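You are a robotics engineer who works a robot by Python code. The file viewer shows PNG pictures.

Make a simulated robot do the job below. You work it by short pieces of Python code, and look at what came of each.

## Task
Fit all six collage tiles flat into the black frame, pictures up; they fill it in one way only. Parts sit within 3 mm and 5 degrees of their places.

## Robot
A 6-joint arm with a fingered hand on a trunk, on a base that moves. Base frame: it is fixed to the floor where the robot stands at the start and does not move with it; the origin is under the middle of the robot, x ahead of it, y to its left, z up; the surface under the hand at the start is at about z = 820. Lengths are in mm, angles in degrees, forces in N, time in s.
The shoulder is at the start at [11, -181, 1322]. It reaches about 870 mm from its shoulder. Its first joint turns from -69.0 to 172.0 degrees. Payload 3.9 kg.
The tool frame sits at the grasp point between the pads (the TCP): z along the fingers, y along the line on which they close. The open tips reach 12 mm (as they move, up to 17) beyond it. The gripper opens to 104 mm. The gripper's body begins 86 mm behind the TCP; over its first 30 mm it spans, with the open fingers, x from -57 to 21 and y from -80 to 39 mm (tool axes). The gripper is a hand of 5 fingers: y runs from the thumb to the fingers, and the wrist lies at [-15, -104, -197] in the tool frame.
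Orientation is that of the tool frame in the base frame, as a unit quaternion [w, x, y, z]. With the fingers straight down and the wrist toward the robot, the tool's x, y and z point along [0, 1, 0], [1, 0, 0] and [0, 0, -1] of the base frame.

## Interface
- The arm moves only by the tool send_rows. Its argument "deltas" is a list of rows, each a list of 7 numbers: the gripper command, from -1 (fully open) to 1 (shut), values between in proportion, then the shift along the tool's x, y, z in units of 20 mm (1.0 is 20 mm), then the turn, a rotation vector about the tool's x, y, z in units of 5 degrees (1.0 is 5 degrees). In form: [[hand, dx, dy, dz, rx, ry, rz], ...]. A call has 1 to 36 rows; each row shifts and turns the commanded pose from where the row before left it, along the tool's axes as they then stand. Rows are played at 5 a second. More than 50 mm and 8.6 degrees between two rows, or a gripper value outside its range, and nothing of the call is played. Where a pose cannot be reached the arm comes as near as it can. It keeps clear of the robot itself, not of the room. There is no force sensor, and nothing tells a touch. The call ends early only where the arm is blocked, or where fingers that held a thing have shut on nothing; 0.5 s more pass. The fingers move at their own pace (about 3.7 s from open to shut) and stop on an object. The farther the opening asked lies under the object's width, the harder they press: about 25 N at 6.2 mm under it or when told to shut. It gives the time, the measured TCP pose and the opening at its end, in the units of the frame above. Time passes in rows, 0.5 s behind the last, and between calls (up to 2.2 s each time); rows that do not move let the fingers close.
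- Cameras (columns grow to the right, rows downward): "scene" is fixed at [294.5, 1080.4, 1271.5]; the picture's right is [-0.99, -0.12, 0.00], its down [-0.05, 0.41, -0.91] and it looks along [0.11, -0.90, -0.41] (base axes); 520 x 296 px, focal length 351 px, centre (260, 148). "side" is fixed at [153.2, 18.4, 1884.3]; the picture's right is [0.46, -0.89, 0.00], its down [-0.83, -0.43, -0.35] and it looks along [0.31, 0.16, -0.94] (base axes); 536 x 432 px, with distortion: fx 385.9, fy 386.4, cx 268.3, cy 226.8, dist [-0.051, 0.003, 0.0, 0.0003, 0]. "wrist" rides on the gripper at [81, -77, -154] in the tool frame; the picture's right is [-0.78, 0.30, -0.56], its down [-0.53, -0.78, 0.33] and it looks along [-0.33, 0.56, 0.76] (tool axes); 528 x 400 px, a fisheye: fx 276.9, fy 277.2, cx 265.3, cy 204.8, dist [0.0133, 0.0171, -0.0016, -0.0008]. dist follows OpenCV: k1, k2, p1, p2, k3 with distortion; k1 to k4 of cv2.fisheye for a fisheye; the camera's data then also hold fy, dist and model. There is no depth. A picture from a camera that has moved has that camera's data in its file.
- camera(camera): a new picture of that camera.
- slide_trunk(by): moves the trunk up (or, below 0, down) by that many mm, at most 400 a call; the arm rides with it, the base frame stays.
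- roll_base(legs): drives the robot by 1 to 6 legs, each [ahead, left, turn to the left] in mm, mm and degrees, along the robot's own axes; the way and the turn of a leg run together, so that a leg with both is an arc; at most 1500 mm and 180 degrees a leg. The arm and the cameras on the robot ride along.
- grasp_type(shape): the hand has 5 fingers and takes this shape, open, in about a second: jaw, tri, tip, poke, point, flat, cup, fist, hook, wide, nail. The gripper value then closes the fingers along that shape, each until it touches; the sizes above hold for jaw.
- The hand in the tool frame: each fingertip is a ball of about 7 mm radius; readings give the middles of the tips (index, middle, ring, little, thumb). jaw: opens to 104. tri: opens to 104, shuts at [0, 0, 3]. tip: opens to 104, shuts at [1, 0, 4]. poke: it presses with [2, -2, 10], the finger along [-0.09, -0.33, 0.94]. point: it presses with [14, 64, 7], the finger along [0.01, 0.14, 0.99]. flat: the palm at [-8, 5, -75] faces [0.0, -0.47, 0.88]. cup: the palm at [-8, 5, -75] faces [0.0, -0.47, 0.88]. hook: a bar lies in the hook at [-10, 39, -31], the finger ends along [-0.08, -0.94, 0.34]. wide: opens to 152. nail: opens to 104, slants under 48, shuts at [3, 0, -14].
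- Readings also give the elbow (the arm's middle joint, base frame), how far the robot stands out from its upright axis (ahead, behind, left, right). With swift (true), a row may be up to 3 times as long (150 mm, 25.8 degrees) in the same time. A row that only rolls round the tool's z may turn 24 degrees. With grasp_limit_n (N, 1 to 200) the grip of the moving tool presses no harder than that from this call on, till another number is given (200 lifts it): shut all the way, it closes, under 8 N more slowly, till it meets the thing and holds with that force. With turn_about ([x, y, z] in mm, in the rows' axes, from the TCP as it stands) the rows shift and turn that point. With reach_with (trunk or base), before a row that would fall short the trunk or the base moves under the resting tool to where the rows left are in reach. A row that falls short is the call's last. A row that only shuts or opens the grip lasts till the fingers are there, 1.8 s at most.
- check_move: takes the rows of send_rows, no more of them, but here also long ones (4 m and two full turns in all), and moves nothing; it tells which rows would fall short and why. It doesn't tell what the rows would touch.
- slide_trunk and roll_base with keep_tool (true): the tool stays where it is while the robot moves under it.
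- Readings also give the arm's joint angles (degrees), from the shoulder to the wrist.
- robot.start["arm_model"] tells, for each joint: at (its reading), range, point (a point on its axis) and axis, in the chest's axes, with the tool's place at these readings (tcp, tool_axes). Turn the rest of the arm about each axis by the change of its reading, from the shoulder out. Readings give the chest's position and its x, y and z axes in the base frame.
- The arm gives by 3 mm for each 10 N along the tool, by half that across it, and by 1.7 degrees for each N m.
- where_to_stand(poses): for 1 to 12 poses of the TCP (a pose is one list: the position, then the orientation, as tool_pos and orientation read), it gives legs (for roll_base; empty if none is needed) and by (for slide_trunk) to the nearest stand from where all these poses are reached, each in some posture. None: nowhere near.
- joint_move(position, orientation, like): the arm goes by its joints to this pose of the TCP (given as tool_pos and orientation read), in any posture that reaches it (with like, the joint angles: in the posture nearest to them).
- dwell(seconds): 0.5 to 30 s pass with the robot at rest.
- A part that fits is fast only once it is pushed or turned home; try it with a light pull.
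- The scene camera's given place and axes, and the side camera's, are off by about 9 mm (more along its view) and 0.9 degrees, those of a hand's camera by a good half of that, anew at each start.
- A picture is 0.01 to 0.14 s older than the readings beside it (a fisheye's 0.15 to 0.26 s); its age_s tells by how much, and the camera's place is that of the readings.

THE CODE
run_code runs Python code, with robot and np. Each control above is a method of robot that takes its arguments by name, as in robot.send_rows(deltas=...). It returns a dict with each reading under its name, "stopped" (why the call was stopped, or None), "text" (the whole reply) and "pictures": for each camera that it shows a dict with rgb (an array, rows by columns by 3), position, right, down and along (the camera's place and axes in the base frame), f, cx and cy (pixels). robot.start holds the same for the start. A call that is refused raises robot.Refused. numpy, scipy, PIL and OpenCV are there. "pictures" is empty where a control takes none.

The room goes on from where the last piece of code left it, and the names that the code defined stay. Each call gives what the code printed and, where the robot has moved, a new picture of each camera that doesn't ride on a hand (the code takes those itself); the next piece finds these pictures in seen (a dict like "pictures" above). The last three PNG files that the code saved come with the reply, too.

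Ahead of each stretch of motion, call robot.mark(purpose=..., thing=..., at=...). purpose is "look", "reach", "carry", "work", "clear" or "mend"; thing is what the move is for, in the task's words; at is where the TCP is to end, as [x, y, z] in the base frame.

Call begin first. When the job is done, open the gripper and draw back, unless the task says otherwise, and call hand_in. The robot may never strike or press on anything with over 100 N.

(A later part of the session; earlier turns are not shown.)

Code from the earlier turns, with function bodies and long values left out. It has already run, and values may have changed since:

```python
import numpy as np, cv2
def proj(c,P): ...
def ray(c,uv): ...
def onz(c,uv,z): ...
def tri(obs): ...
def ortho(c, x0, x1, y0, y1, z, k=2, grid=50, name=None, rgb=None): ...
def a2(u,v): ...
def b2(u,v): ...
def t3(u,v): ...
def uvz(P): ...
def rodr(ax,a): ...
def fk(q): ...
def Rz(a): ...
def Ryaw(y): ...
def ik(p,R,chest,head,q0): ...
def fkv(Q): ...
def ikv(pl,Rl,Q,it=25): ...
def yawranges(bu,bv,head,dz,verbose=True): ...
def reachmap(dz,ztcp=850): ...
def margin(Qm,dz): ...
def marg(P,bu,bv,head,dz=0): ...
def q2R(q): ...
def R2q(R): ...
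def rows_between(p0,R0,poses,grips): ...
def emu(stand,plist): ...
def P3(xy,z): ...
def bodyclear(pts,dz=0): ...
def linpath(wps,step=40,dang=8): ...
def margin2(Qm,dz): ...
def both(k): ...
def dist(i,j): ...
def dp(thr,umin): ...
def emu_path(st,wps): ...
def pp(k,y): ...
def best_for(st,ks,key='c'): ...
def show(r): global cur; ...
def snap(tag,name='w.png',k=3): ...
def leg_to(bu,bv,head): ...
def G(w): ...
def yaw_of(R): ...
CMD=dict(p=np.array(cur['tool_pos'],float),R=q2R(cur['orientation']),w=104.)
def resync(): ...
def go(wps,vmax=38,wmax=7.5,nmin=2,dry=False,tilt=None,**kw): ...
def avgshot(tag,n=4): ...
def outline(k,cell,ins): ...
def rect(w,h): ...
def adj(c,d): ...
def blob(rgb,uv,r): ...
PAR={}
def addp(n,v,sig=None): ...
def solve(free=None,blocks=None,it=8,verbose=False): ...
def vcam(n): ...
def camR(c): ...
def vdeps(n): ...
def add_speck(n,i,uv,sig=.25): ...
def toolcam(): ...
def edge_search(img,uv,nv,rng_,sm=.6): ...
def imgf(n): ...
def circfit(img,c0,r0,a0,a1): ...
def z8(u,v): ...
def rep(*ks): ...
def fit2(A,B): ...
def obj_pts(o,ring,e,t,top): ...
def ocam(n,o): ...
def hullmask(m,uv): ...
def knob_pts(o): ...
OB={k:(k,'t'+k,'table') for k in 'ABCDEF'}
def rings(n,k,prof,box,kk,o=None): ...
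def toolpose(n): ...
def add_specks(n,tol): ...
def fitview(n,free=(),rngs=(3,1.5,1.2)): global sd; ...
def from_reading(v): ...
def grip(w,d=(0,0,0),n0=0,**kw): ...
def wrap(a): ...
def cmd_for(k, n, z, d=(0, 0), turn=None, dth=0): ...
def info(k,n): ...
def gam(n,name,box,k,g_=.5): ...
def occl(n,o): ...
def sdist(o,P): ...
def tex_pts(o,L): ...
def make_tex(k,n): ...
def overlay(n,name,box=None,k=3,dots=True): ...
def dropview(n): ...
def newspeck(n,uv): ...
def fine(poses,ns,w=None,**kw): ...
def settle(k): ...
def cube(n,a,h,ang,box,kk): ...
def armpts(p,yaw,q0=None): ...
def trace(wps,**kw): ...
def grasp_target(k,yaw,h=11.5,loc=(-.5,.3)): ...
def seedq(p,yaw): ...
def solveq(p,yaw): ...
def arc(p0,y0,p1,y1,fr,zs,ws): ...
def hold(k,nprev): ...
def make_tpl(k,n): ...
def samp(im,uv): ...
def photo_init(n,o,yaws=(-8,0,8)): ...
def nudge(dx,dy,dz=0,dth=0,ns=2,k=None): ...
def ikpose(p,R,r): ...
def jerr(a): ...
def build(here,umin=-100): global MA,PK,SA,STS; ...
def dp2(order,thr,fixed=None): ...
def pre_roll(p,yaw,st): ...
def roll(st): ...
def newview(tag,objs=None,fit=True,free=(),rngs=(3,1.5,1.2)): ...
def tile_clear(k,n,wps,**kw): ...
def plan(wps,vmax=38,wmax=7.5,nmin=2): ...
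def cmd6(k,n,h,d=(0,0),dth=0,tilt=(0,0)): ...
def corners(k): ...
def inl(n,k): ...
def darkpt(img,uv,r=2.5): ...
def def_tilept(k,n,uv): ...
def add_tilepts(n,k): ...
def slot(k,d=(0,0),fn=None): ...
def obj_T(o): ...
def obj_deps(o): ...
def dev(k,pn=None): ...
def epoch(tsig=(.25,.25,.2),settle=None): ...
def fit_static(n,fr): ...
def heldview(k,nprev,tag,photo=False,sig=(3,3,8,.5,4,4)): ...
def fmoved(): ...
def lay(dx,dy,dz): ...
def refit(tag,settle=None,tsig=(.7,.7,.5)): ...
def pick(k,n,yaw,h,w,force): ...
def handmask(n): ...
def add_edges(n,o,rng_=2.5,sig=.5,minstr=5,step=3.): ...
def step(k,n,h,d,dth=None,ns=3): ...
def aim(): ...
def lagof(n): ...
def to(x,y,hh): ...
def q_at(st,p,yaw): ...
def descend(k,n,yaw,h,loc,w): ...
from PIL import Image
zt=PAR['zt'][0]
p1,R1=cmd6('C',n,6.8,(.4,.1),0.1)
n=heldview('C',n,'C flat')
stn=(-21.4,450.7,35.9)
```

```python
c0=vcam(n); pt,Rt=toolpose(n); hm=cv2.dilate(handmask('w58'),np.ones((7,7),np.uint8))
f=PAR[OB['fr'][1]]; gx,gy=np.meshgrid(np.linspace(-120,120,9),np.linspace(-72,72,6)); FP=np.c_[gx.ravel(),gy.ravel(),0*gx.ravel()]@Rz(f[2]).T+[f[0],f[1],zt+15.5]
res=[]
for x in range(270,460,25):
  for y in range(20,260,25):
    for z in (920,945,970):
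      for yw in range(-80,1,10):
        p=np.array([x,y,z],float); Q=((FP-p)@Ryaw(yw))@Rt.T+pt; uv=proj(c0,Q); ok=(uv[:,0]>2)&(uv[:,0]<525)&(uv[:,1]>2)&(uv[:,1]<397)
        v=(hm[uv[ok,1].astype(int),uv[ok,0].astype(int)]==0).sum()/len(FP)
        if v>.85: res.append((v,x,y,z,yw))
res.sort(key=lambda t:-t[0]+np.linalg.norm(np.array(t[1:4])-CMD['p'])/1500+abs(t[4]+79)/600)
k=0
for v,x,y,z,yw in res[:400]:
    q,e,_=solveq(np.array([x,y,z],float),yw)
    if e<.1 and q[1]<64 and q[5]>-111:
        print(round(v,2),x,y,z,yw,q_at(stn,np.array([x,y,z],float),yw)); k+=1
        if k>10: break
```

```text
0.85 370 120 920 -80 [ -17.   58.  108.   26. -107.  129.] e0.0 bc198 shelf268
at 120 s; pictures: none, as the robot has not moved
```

```python
pE=np.array([400,290,960.]); yE=-20
robot.mark(purpose='clear',thing='U-shaped collage tile with the green spool',at=[float(v) for v in pE])
r=grip(37)
n=refit('C released',settle='C')
overlay(n,'a.png',(110,180,350,400),5); gam(n,'b.png',(110,180,350,400),5,.6)
p0=CMD['p'].copy(); y0=yaw_of(CMD['R'])
wps=[(p0+[0,0,15],y0,37),(p0+[0,1,33],y0,37),(P3([426,70],908),-70,42),(P3([415,180],938),-46,54),(pE,yE,66)]
trace(wps); go(wps,dry=True)
```

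```text
t 121.6 pos [429.7, 29.0, 852.6] yaw -78.75 zaxis [ 0.0129 -0.049  -0.9987] w 37.6 stopped None base [-169.9, 418.0, 35.9] q [-7.9, 50.1, 0.0, 78.6, 13.4, -87.9, 111.8] chestz 1321.5
[[8.7, 25.4, 4.3], [-7.6, 25.9, 3.8], [-24.0, -7.2, -56.8], [-37.0, -8.0, -62.9], [0.0, -26.9, 3.2]]
w69 C released specks 1 {'fr': (38, 0.11)}
  vis tool [430.54  27.76 852.43] yaw -78.76 tilt [ 0.75 -3.02] | vis-cmd [-0.84 -1.23 -0.06] -0.12 | vis-read [ 0.84 -1.24 -0.17]
vw69 [ 0.85 -1.09 -0.27 -0.05  0.01  0.  ] +- [0.59 0.6  0.41 0.16 0.12 0.27]
fr61 [381.54 110.66 -69.8 ] +- [0.42 0.92 0.31]
dA61 [-0.45  0.95 -0.05] +- [0.7 0.7 0.5]
dB61 [-0.08  0.81  0.02] +- [0.22 0.27 0.3 ]
dC61 [-0.18  0.65  0.73] +- [0.21 0.35 0.21]
dD61 [ 0.2  -0.03  1.23] +- [0.35 0.28 0.37]
dE61 [ 1.15 -0.94  0.39] +- [0.7 0.7 0.5]
dF61 [ 0.7  -0.25  0.36] +- [0.33 0.26 0.31]
{'A': array([-0.45,  0.95, -0.05]), 'B': array([-0.08,  0.81,  0.02]), 'C': array([-0.18,  0.65,  0.73]), 'D': array([ 0.2 , -0.03,  1.23]), 'E': array([ 1.15, -0.94,  0.39]), 'F': array([ 0.7 , -0.25,  0.36])} frame moved [ 0.74 -2.01  0.32]
[431.  29. 867. -79.  37.] [ -9.  54.   0.  80.  20. -87. 112.] 0.0 elbow [ 111.   21. 1125.] wrist [ 416.  -10. 1064.] fore [ 411.   40. 1026.]
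[431.  36. 894. -77.  38.] [-14.  60.   0.  87.  26. -89. 115.] 0.0 elbow [ 109.    2. 1152.] wrist [ 416.   -4. 1091.] fore [ 406.   46. 1054.]
[426.  68. 907. -70.  42.] [-17.  62.   0.  95.  26. -90. 115.] 0.0 elbow [ 104.   -6. 1164.] wrist [ 409.   27. 1104.] fore [ 394.   76. 1068.]
[423. 101. 919. -63.  46.] [-18.  62.   0. 101.  24. -91. 113.] 0.0 elbow [ 101.   -7. 1163.] wrist [ 404.   57. 1116.] fore [ 385.  104. 1079.]
[420. 134. 927. -56.  49.] [-16.  59.   0. 105.  20. -92. 107.] 0.0 elbow [  99.    1. 1149.] wrist [ 400.   84. 1125.] fore [ 381.  132. 1087.]
[416. 167. 935. -49.  53.] [-14.  55.   0. 108.  16. -94. 100.] 0.0 elbow [  98.   15. 1128.] wrist [ 396.  110. 1132.] fore [ 379.  158. 1095.]
[413. 198. 942. -42.  56.] [-11.  50.   0. 111.  12. -95.  91.] 0.0 elbow [  99.   33. 1107.] wrist [ 392.  134. 1139.] fore [ 377.  183. 1103.]
[409. 229. 949. -35.  59.] [ -8.  45.   0. 113.   8. -95.  83.] 0.0 elbow [ 100.   54. 1085.] wrist [ 388.  156. 1146.] fore [ 376.  206. 1111.]
[405. 259. 955. -28.  63.] [ -5.  40.   0. 115.   4. -95.  74.] 0.0 elbow [ 103.   77. 1066.] wrist [ 386.  176. 1152.] fore [ 376.  228. 1119.]
[402. 277. 958. -23.  65.] [ -4.  37.   0. 116.   3. -95.  68.] 0.0 elbow [ 106.   93. 1055.] wrist [ 384.  188. 1155.] fore [ 376.  242. 1124.]
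[400. 287. 960. -21.  66.] [ -3.  35.   0. 116.   2. -95.  65.] 0.0 elbow [ 107.  101. 1049.] wrist [ 384.  194. 1157.] fore [ 376.  248. 1127.]
[400. 290. 960. -20.  66.] [ -3.  34.   0. 116.   2. -94.  64.] 0.0 elbow [ 107.  104. 1048.] wrist [ 383.  195. 1157.] fore [ 376.  250. 1128.]
12 rows; every row is in reach
[[431.4  29.  866.9 -78.6  37. ]
 [430.6  36.  893.5 -77.5  37.7]
 [426.2  68.  907.2 -70.4  41.8]
 [422.7 101.  918.6 -63.3  45.5]
 [419.6 134.1 927.4 -56.2  49.1]
 [416.5 166.5 934.9 -49.   52.5]
 [412.9 197.9 942.1 -41.9  56. ]
 [408.9 228.6 948.7 -34.8  59.3]
 [404.7 258.7 954.6 -27.6  62.6]
 [402.  277.3 957.9 -23.1  64.6]
 [400.5 286.9 959.5 -20.8  65.7]
 [400.  290.  960.  -20.   66. ]]
at 122 s; pictures: scene, side, a.png, b.png
```

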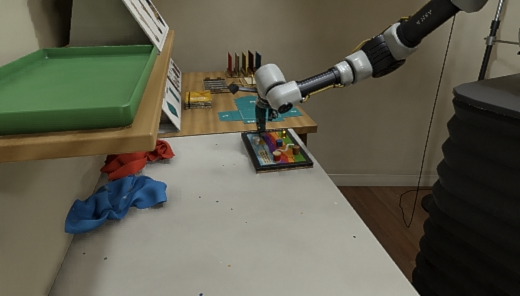

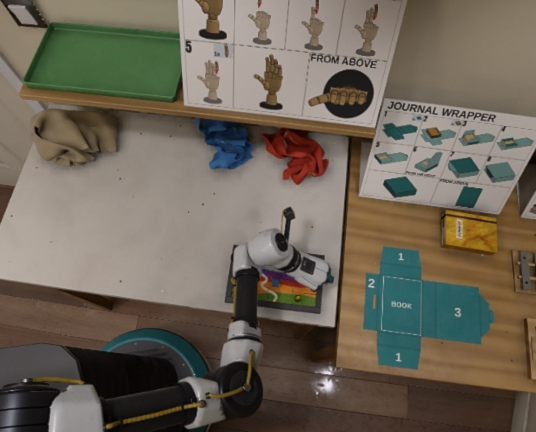

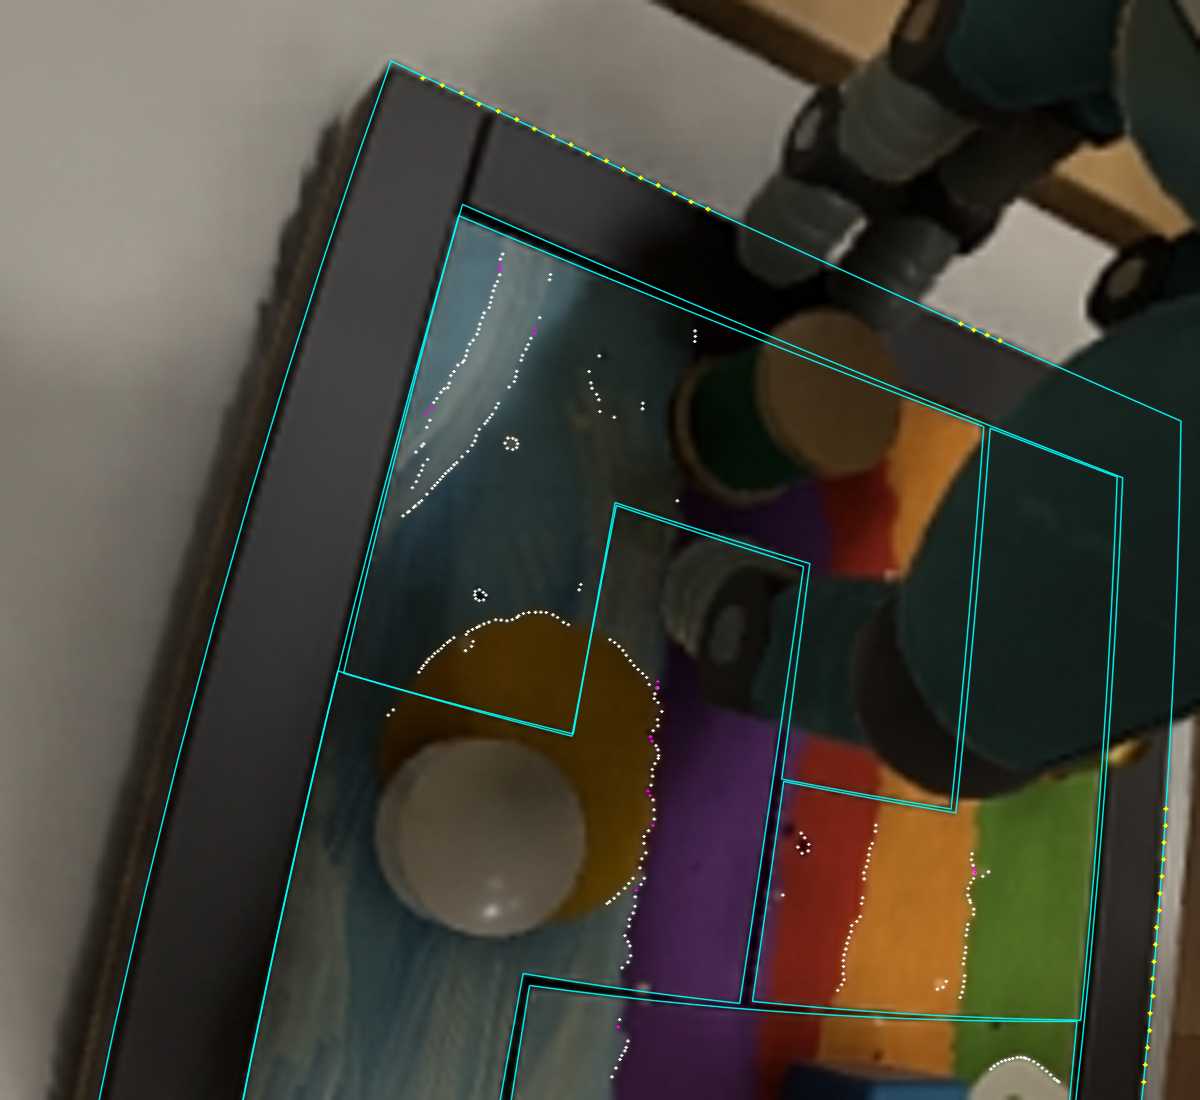

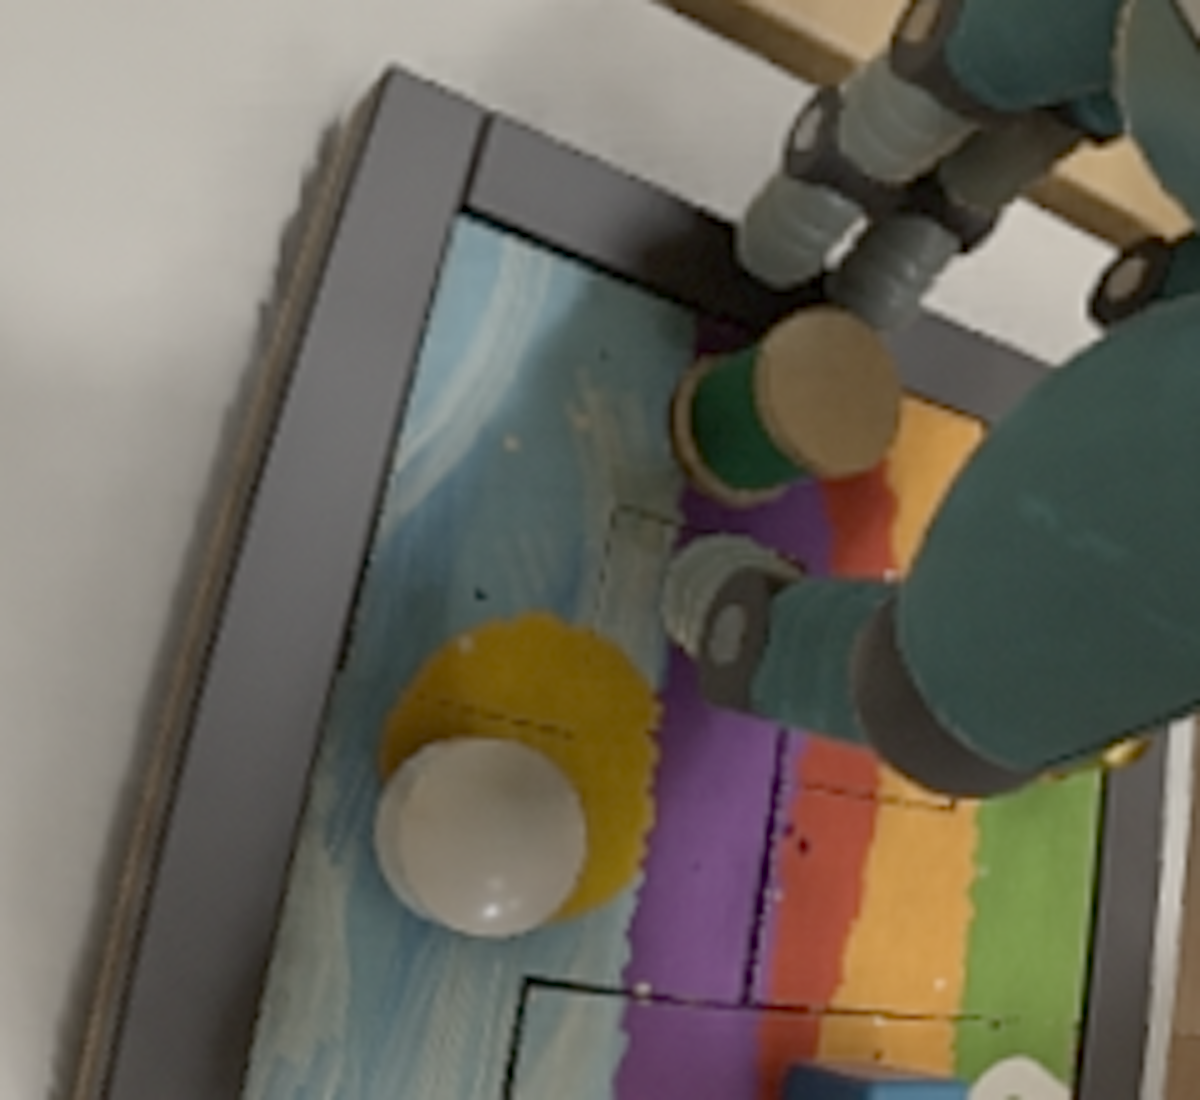

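```python
pE=np.array([400,275,960.]); yE=-28
wps=[(p0+[0,0,18],y0,37),(p0+[0,1,40],y0,37),(P3([426,70],913),-70,46),(P3([414,180],940),-48,66),(pE,yE,84)]
robot.mark(purpose='clear',thing='U-shaped collage tile with the green spool',at=[float(v) for v in pE])
print(q_at(stn,pE,yE))
r=go(wps,vmax=32)
```

```text
[ -2.  35. 115.   0. -98.  70.] e0.0 bc132 shelf271
t 124.6 pos [399.4, 272.8, 960.7] yaw -28.15 zaxis [ 0.0058  0.0058 -1.    ] w 82.7 stopped None base [-169.9, 418.0, 35.9] q [-3.0, 35.4, 0.0, 116.6, 0.4, -98.3, 71.3] chestz 1322.1
13 rows; cmd [400. 275. 960.] err [-0.6 -2.2  0.7]
at 125 s; pictures: scene, side
```

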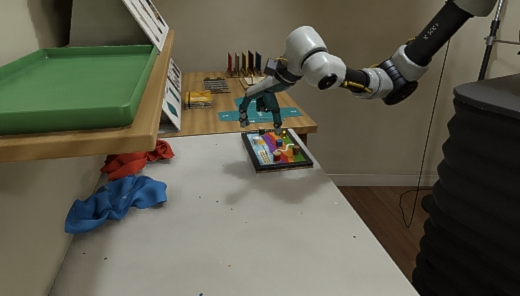

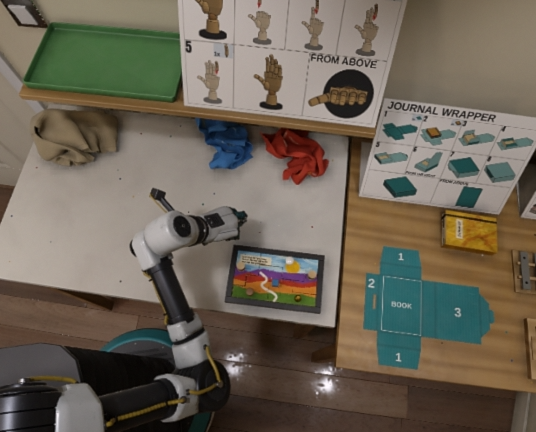

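```python
ims=[robot.camera(camera='side')['pictures']['side']['rgb'].astype(float) for i in range(4)]; im=np.mean(ims,0).astype(np.uint8)
Image.fromarray(im[230:325,212:337]).resize((1000,760),Image.BICUBIC).save('a.png')
ims=[robot.camera(camera='scene')['pictures']['scene']['rgb'].astype(float) for i in range(4)]; im=np.mean(ims,0).astype(np.uint8)
Image.fromarray(im[100:185,225:335]).resize((990,765),Image.BICUBIC).save('b.png')
im=robot.camera(camera='wrist')['pictures']['wrist']['rgb']; Image.fromarray(im).resize((1056,800),Image.LANCZOS).save('c.png')
```

```text
at 125 s; pictures: a.png, b.png, c.png
```

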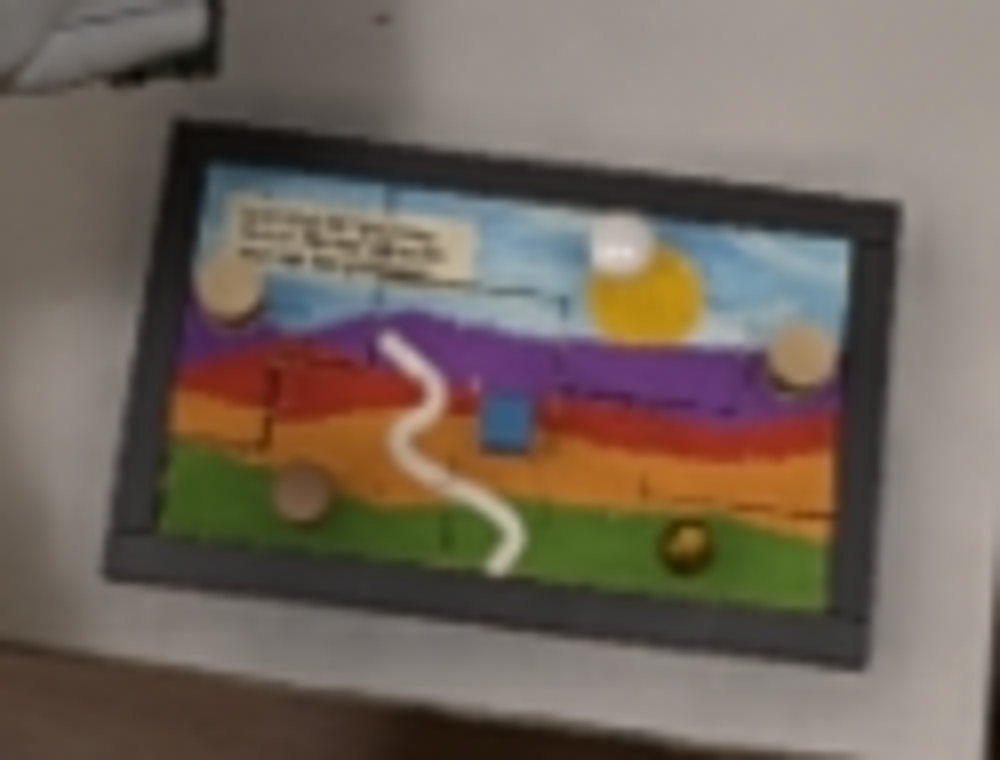

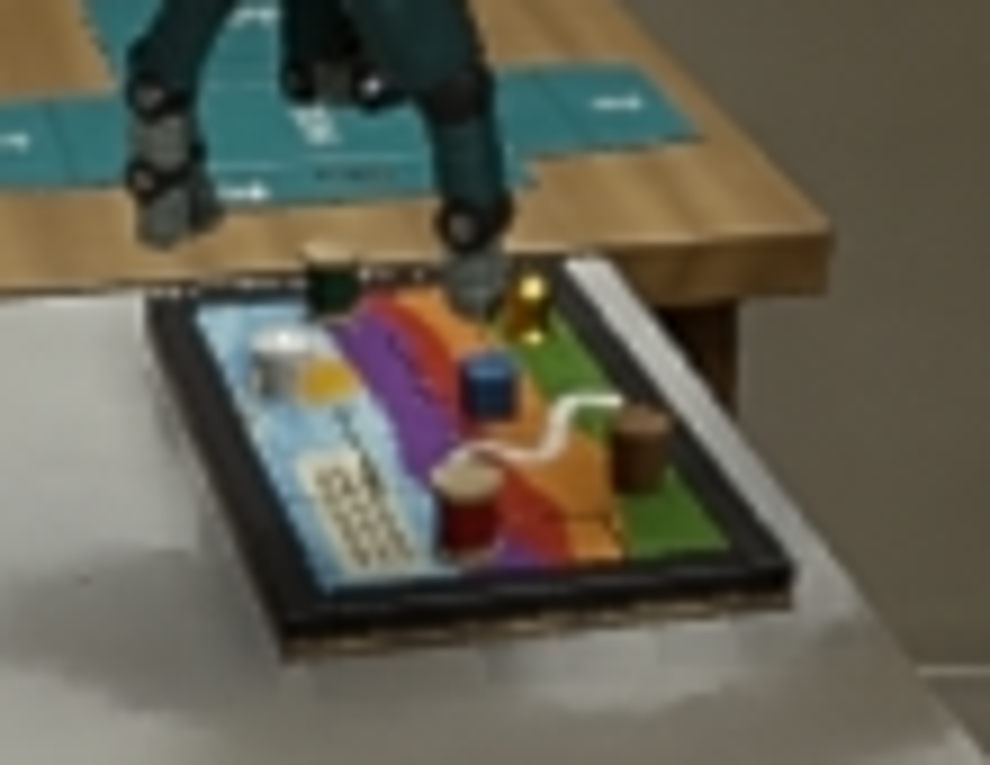

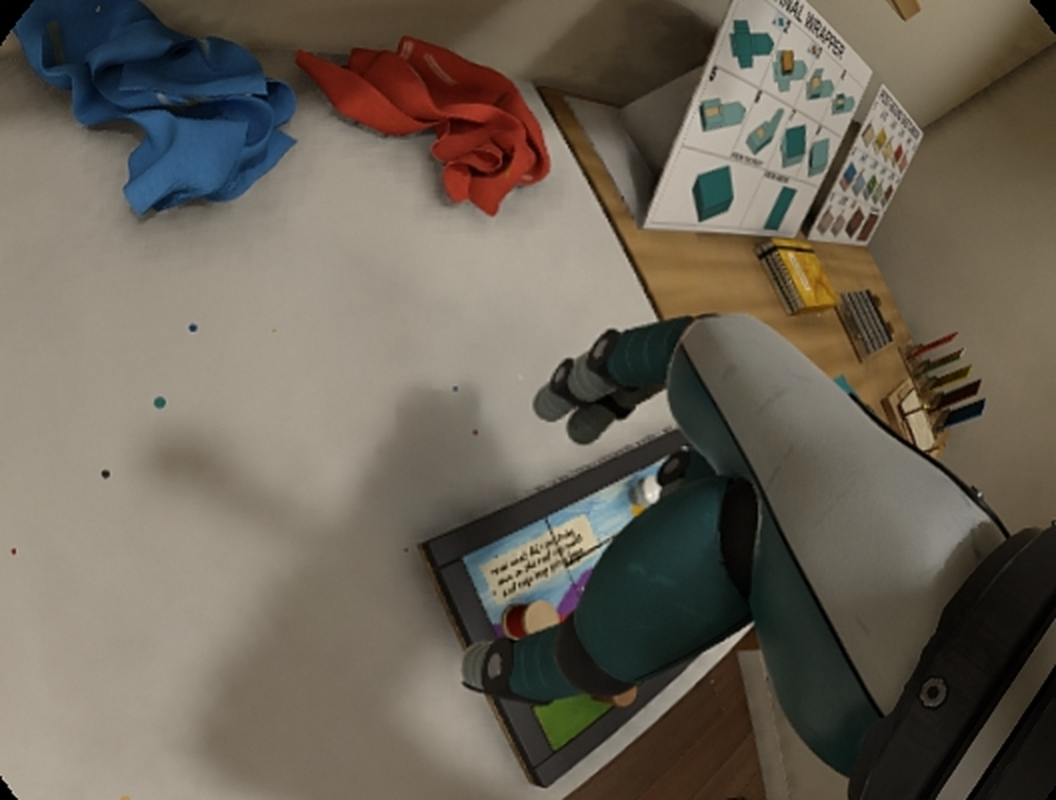

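```python
for c,nm in (('side','a.png'),('scene','b.png')):
    a0=robot.start['pictures'][c]['rgb']; a1=robot.camera(camera=c)['pictures'][c]['rgb']
    g=np.median(a0.astype(float)/(a1+1.),axis=(0,1)); d=np.clip(np.abs(a0-a1*g)*3,0,255).astype(np.uint8)
    Image.fromarray(np.hstack([a0,a1,d])).save(nm)
print({k:dev(k) for k in 'ABCDEF'})
```

```text
{'A': array([-0.45,  0.95, -0.05]), 'B': array([-0.08,  0.81,  0.02]), 'C': array([-0.18,  0.65,  0.73]), 'D': array([ 0.2 , -0.03,  1.23]), 'E': array([ 1.15, -0.94,  0.39]), 'F': array([ 0.7 , -0.25,  0.36])}
at 125 s; pictures: a.png, b.png
```

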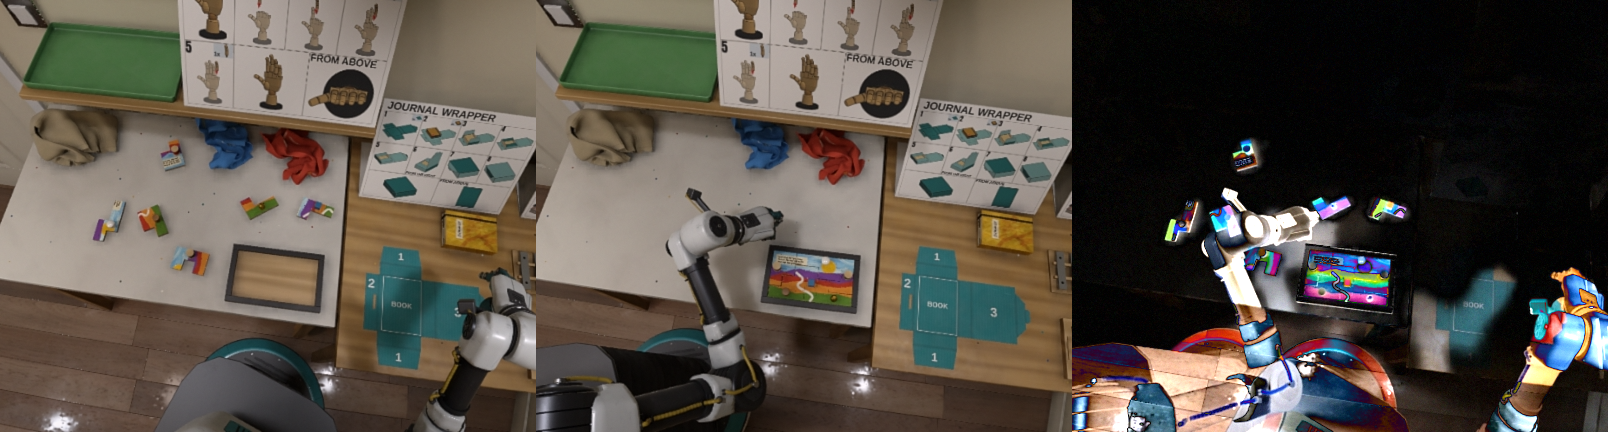

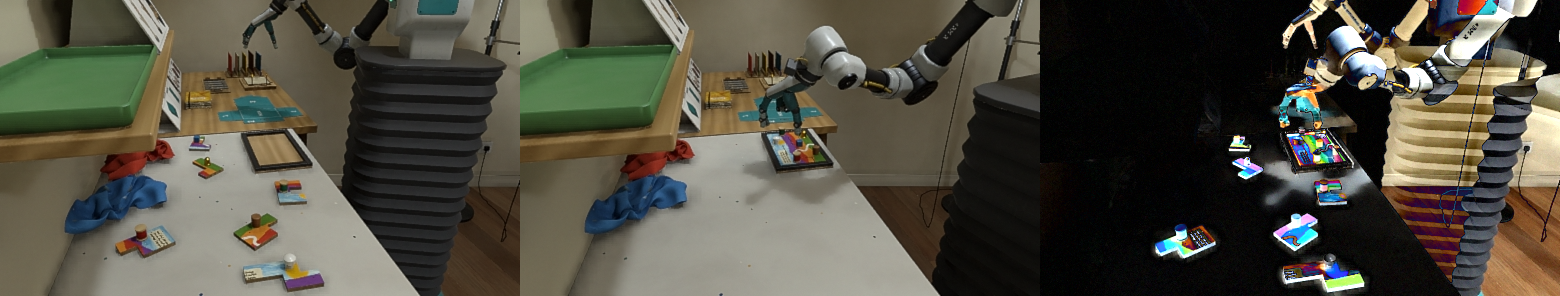

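Request:
hand_in()

```text
Handed in.
```

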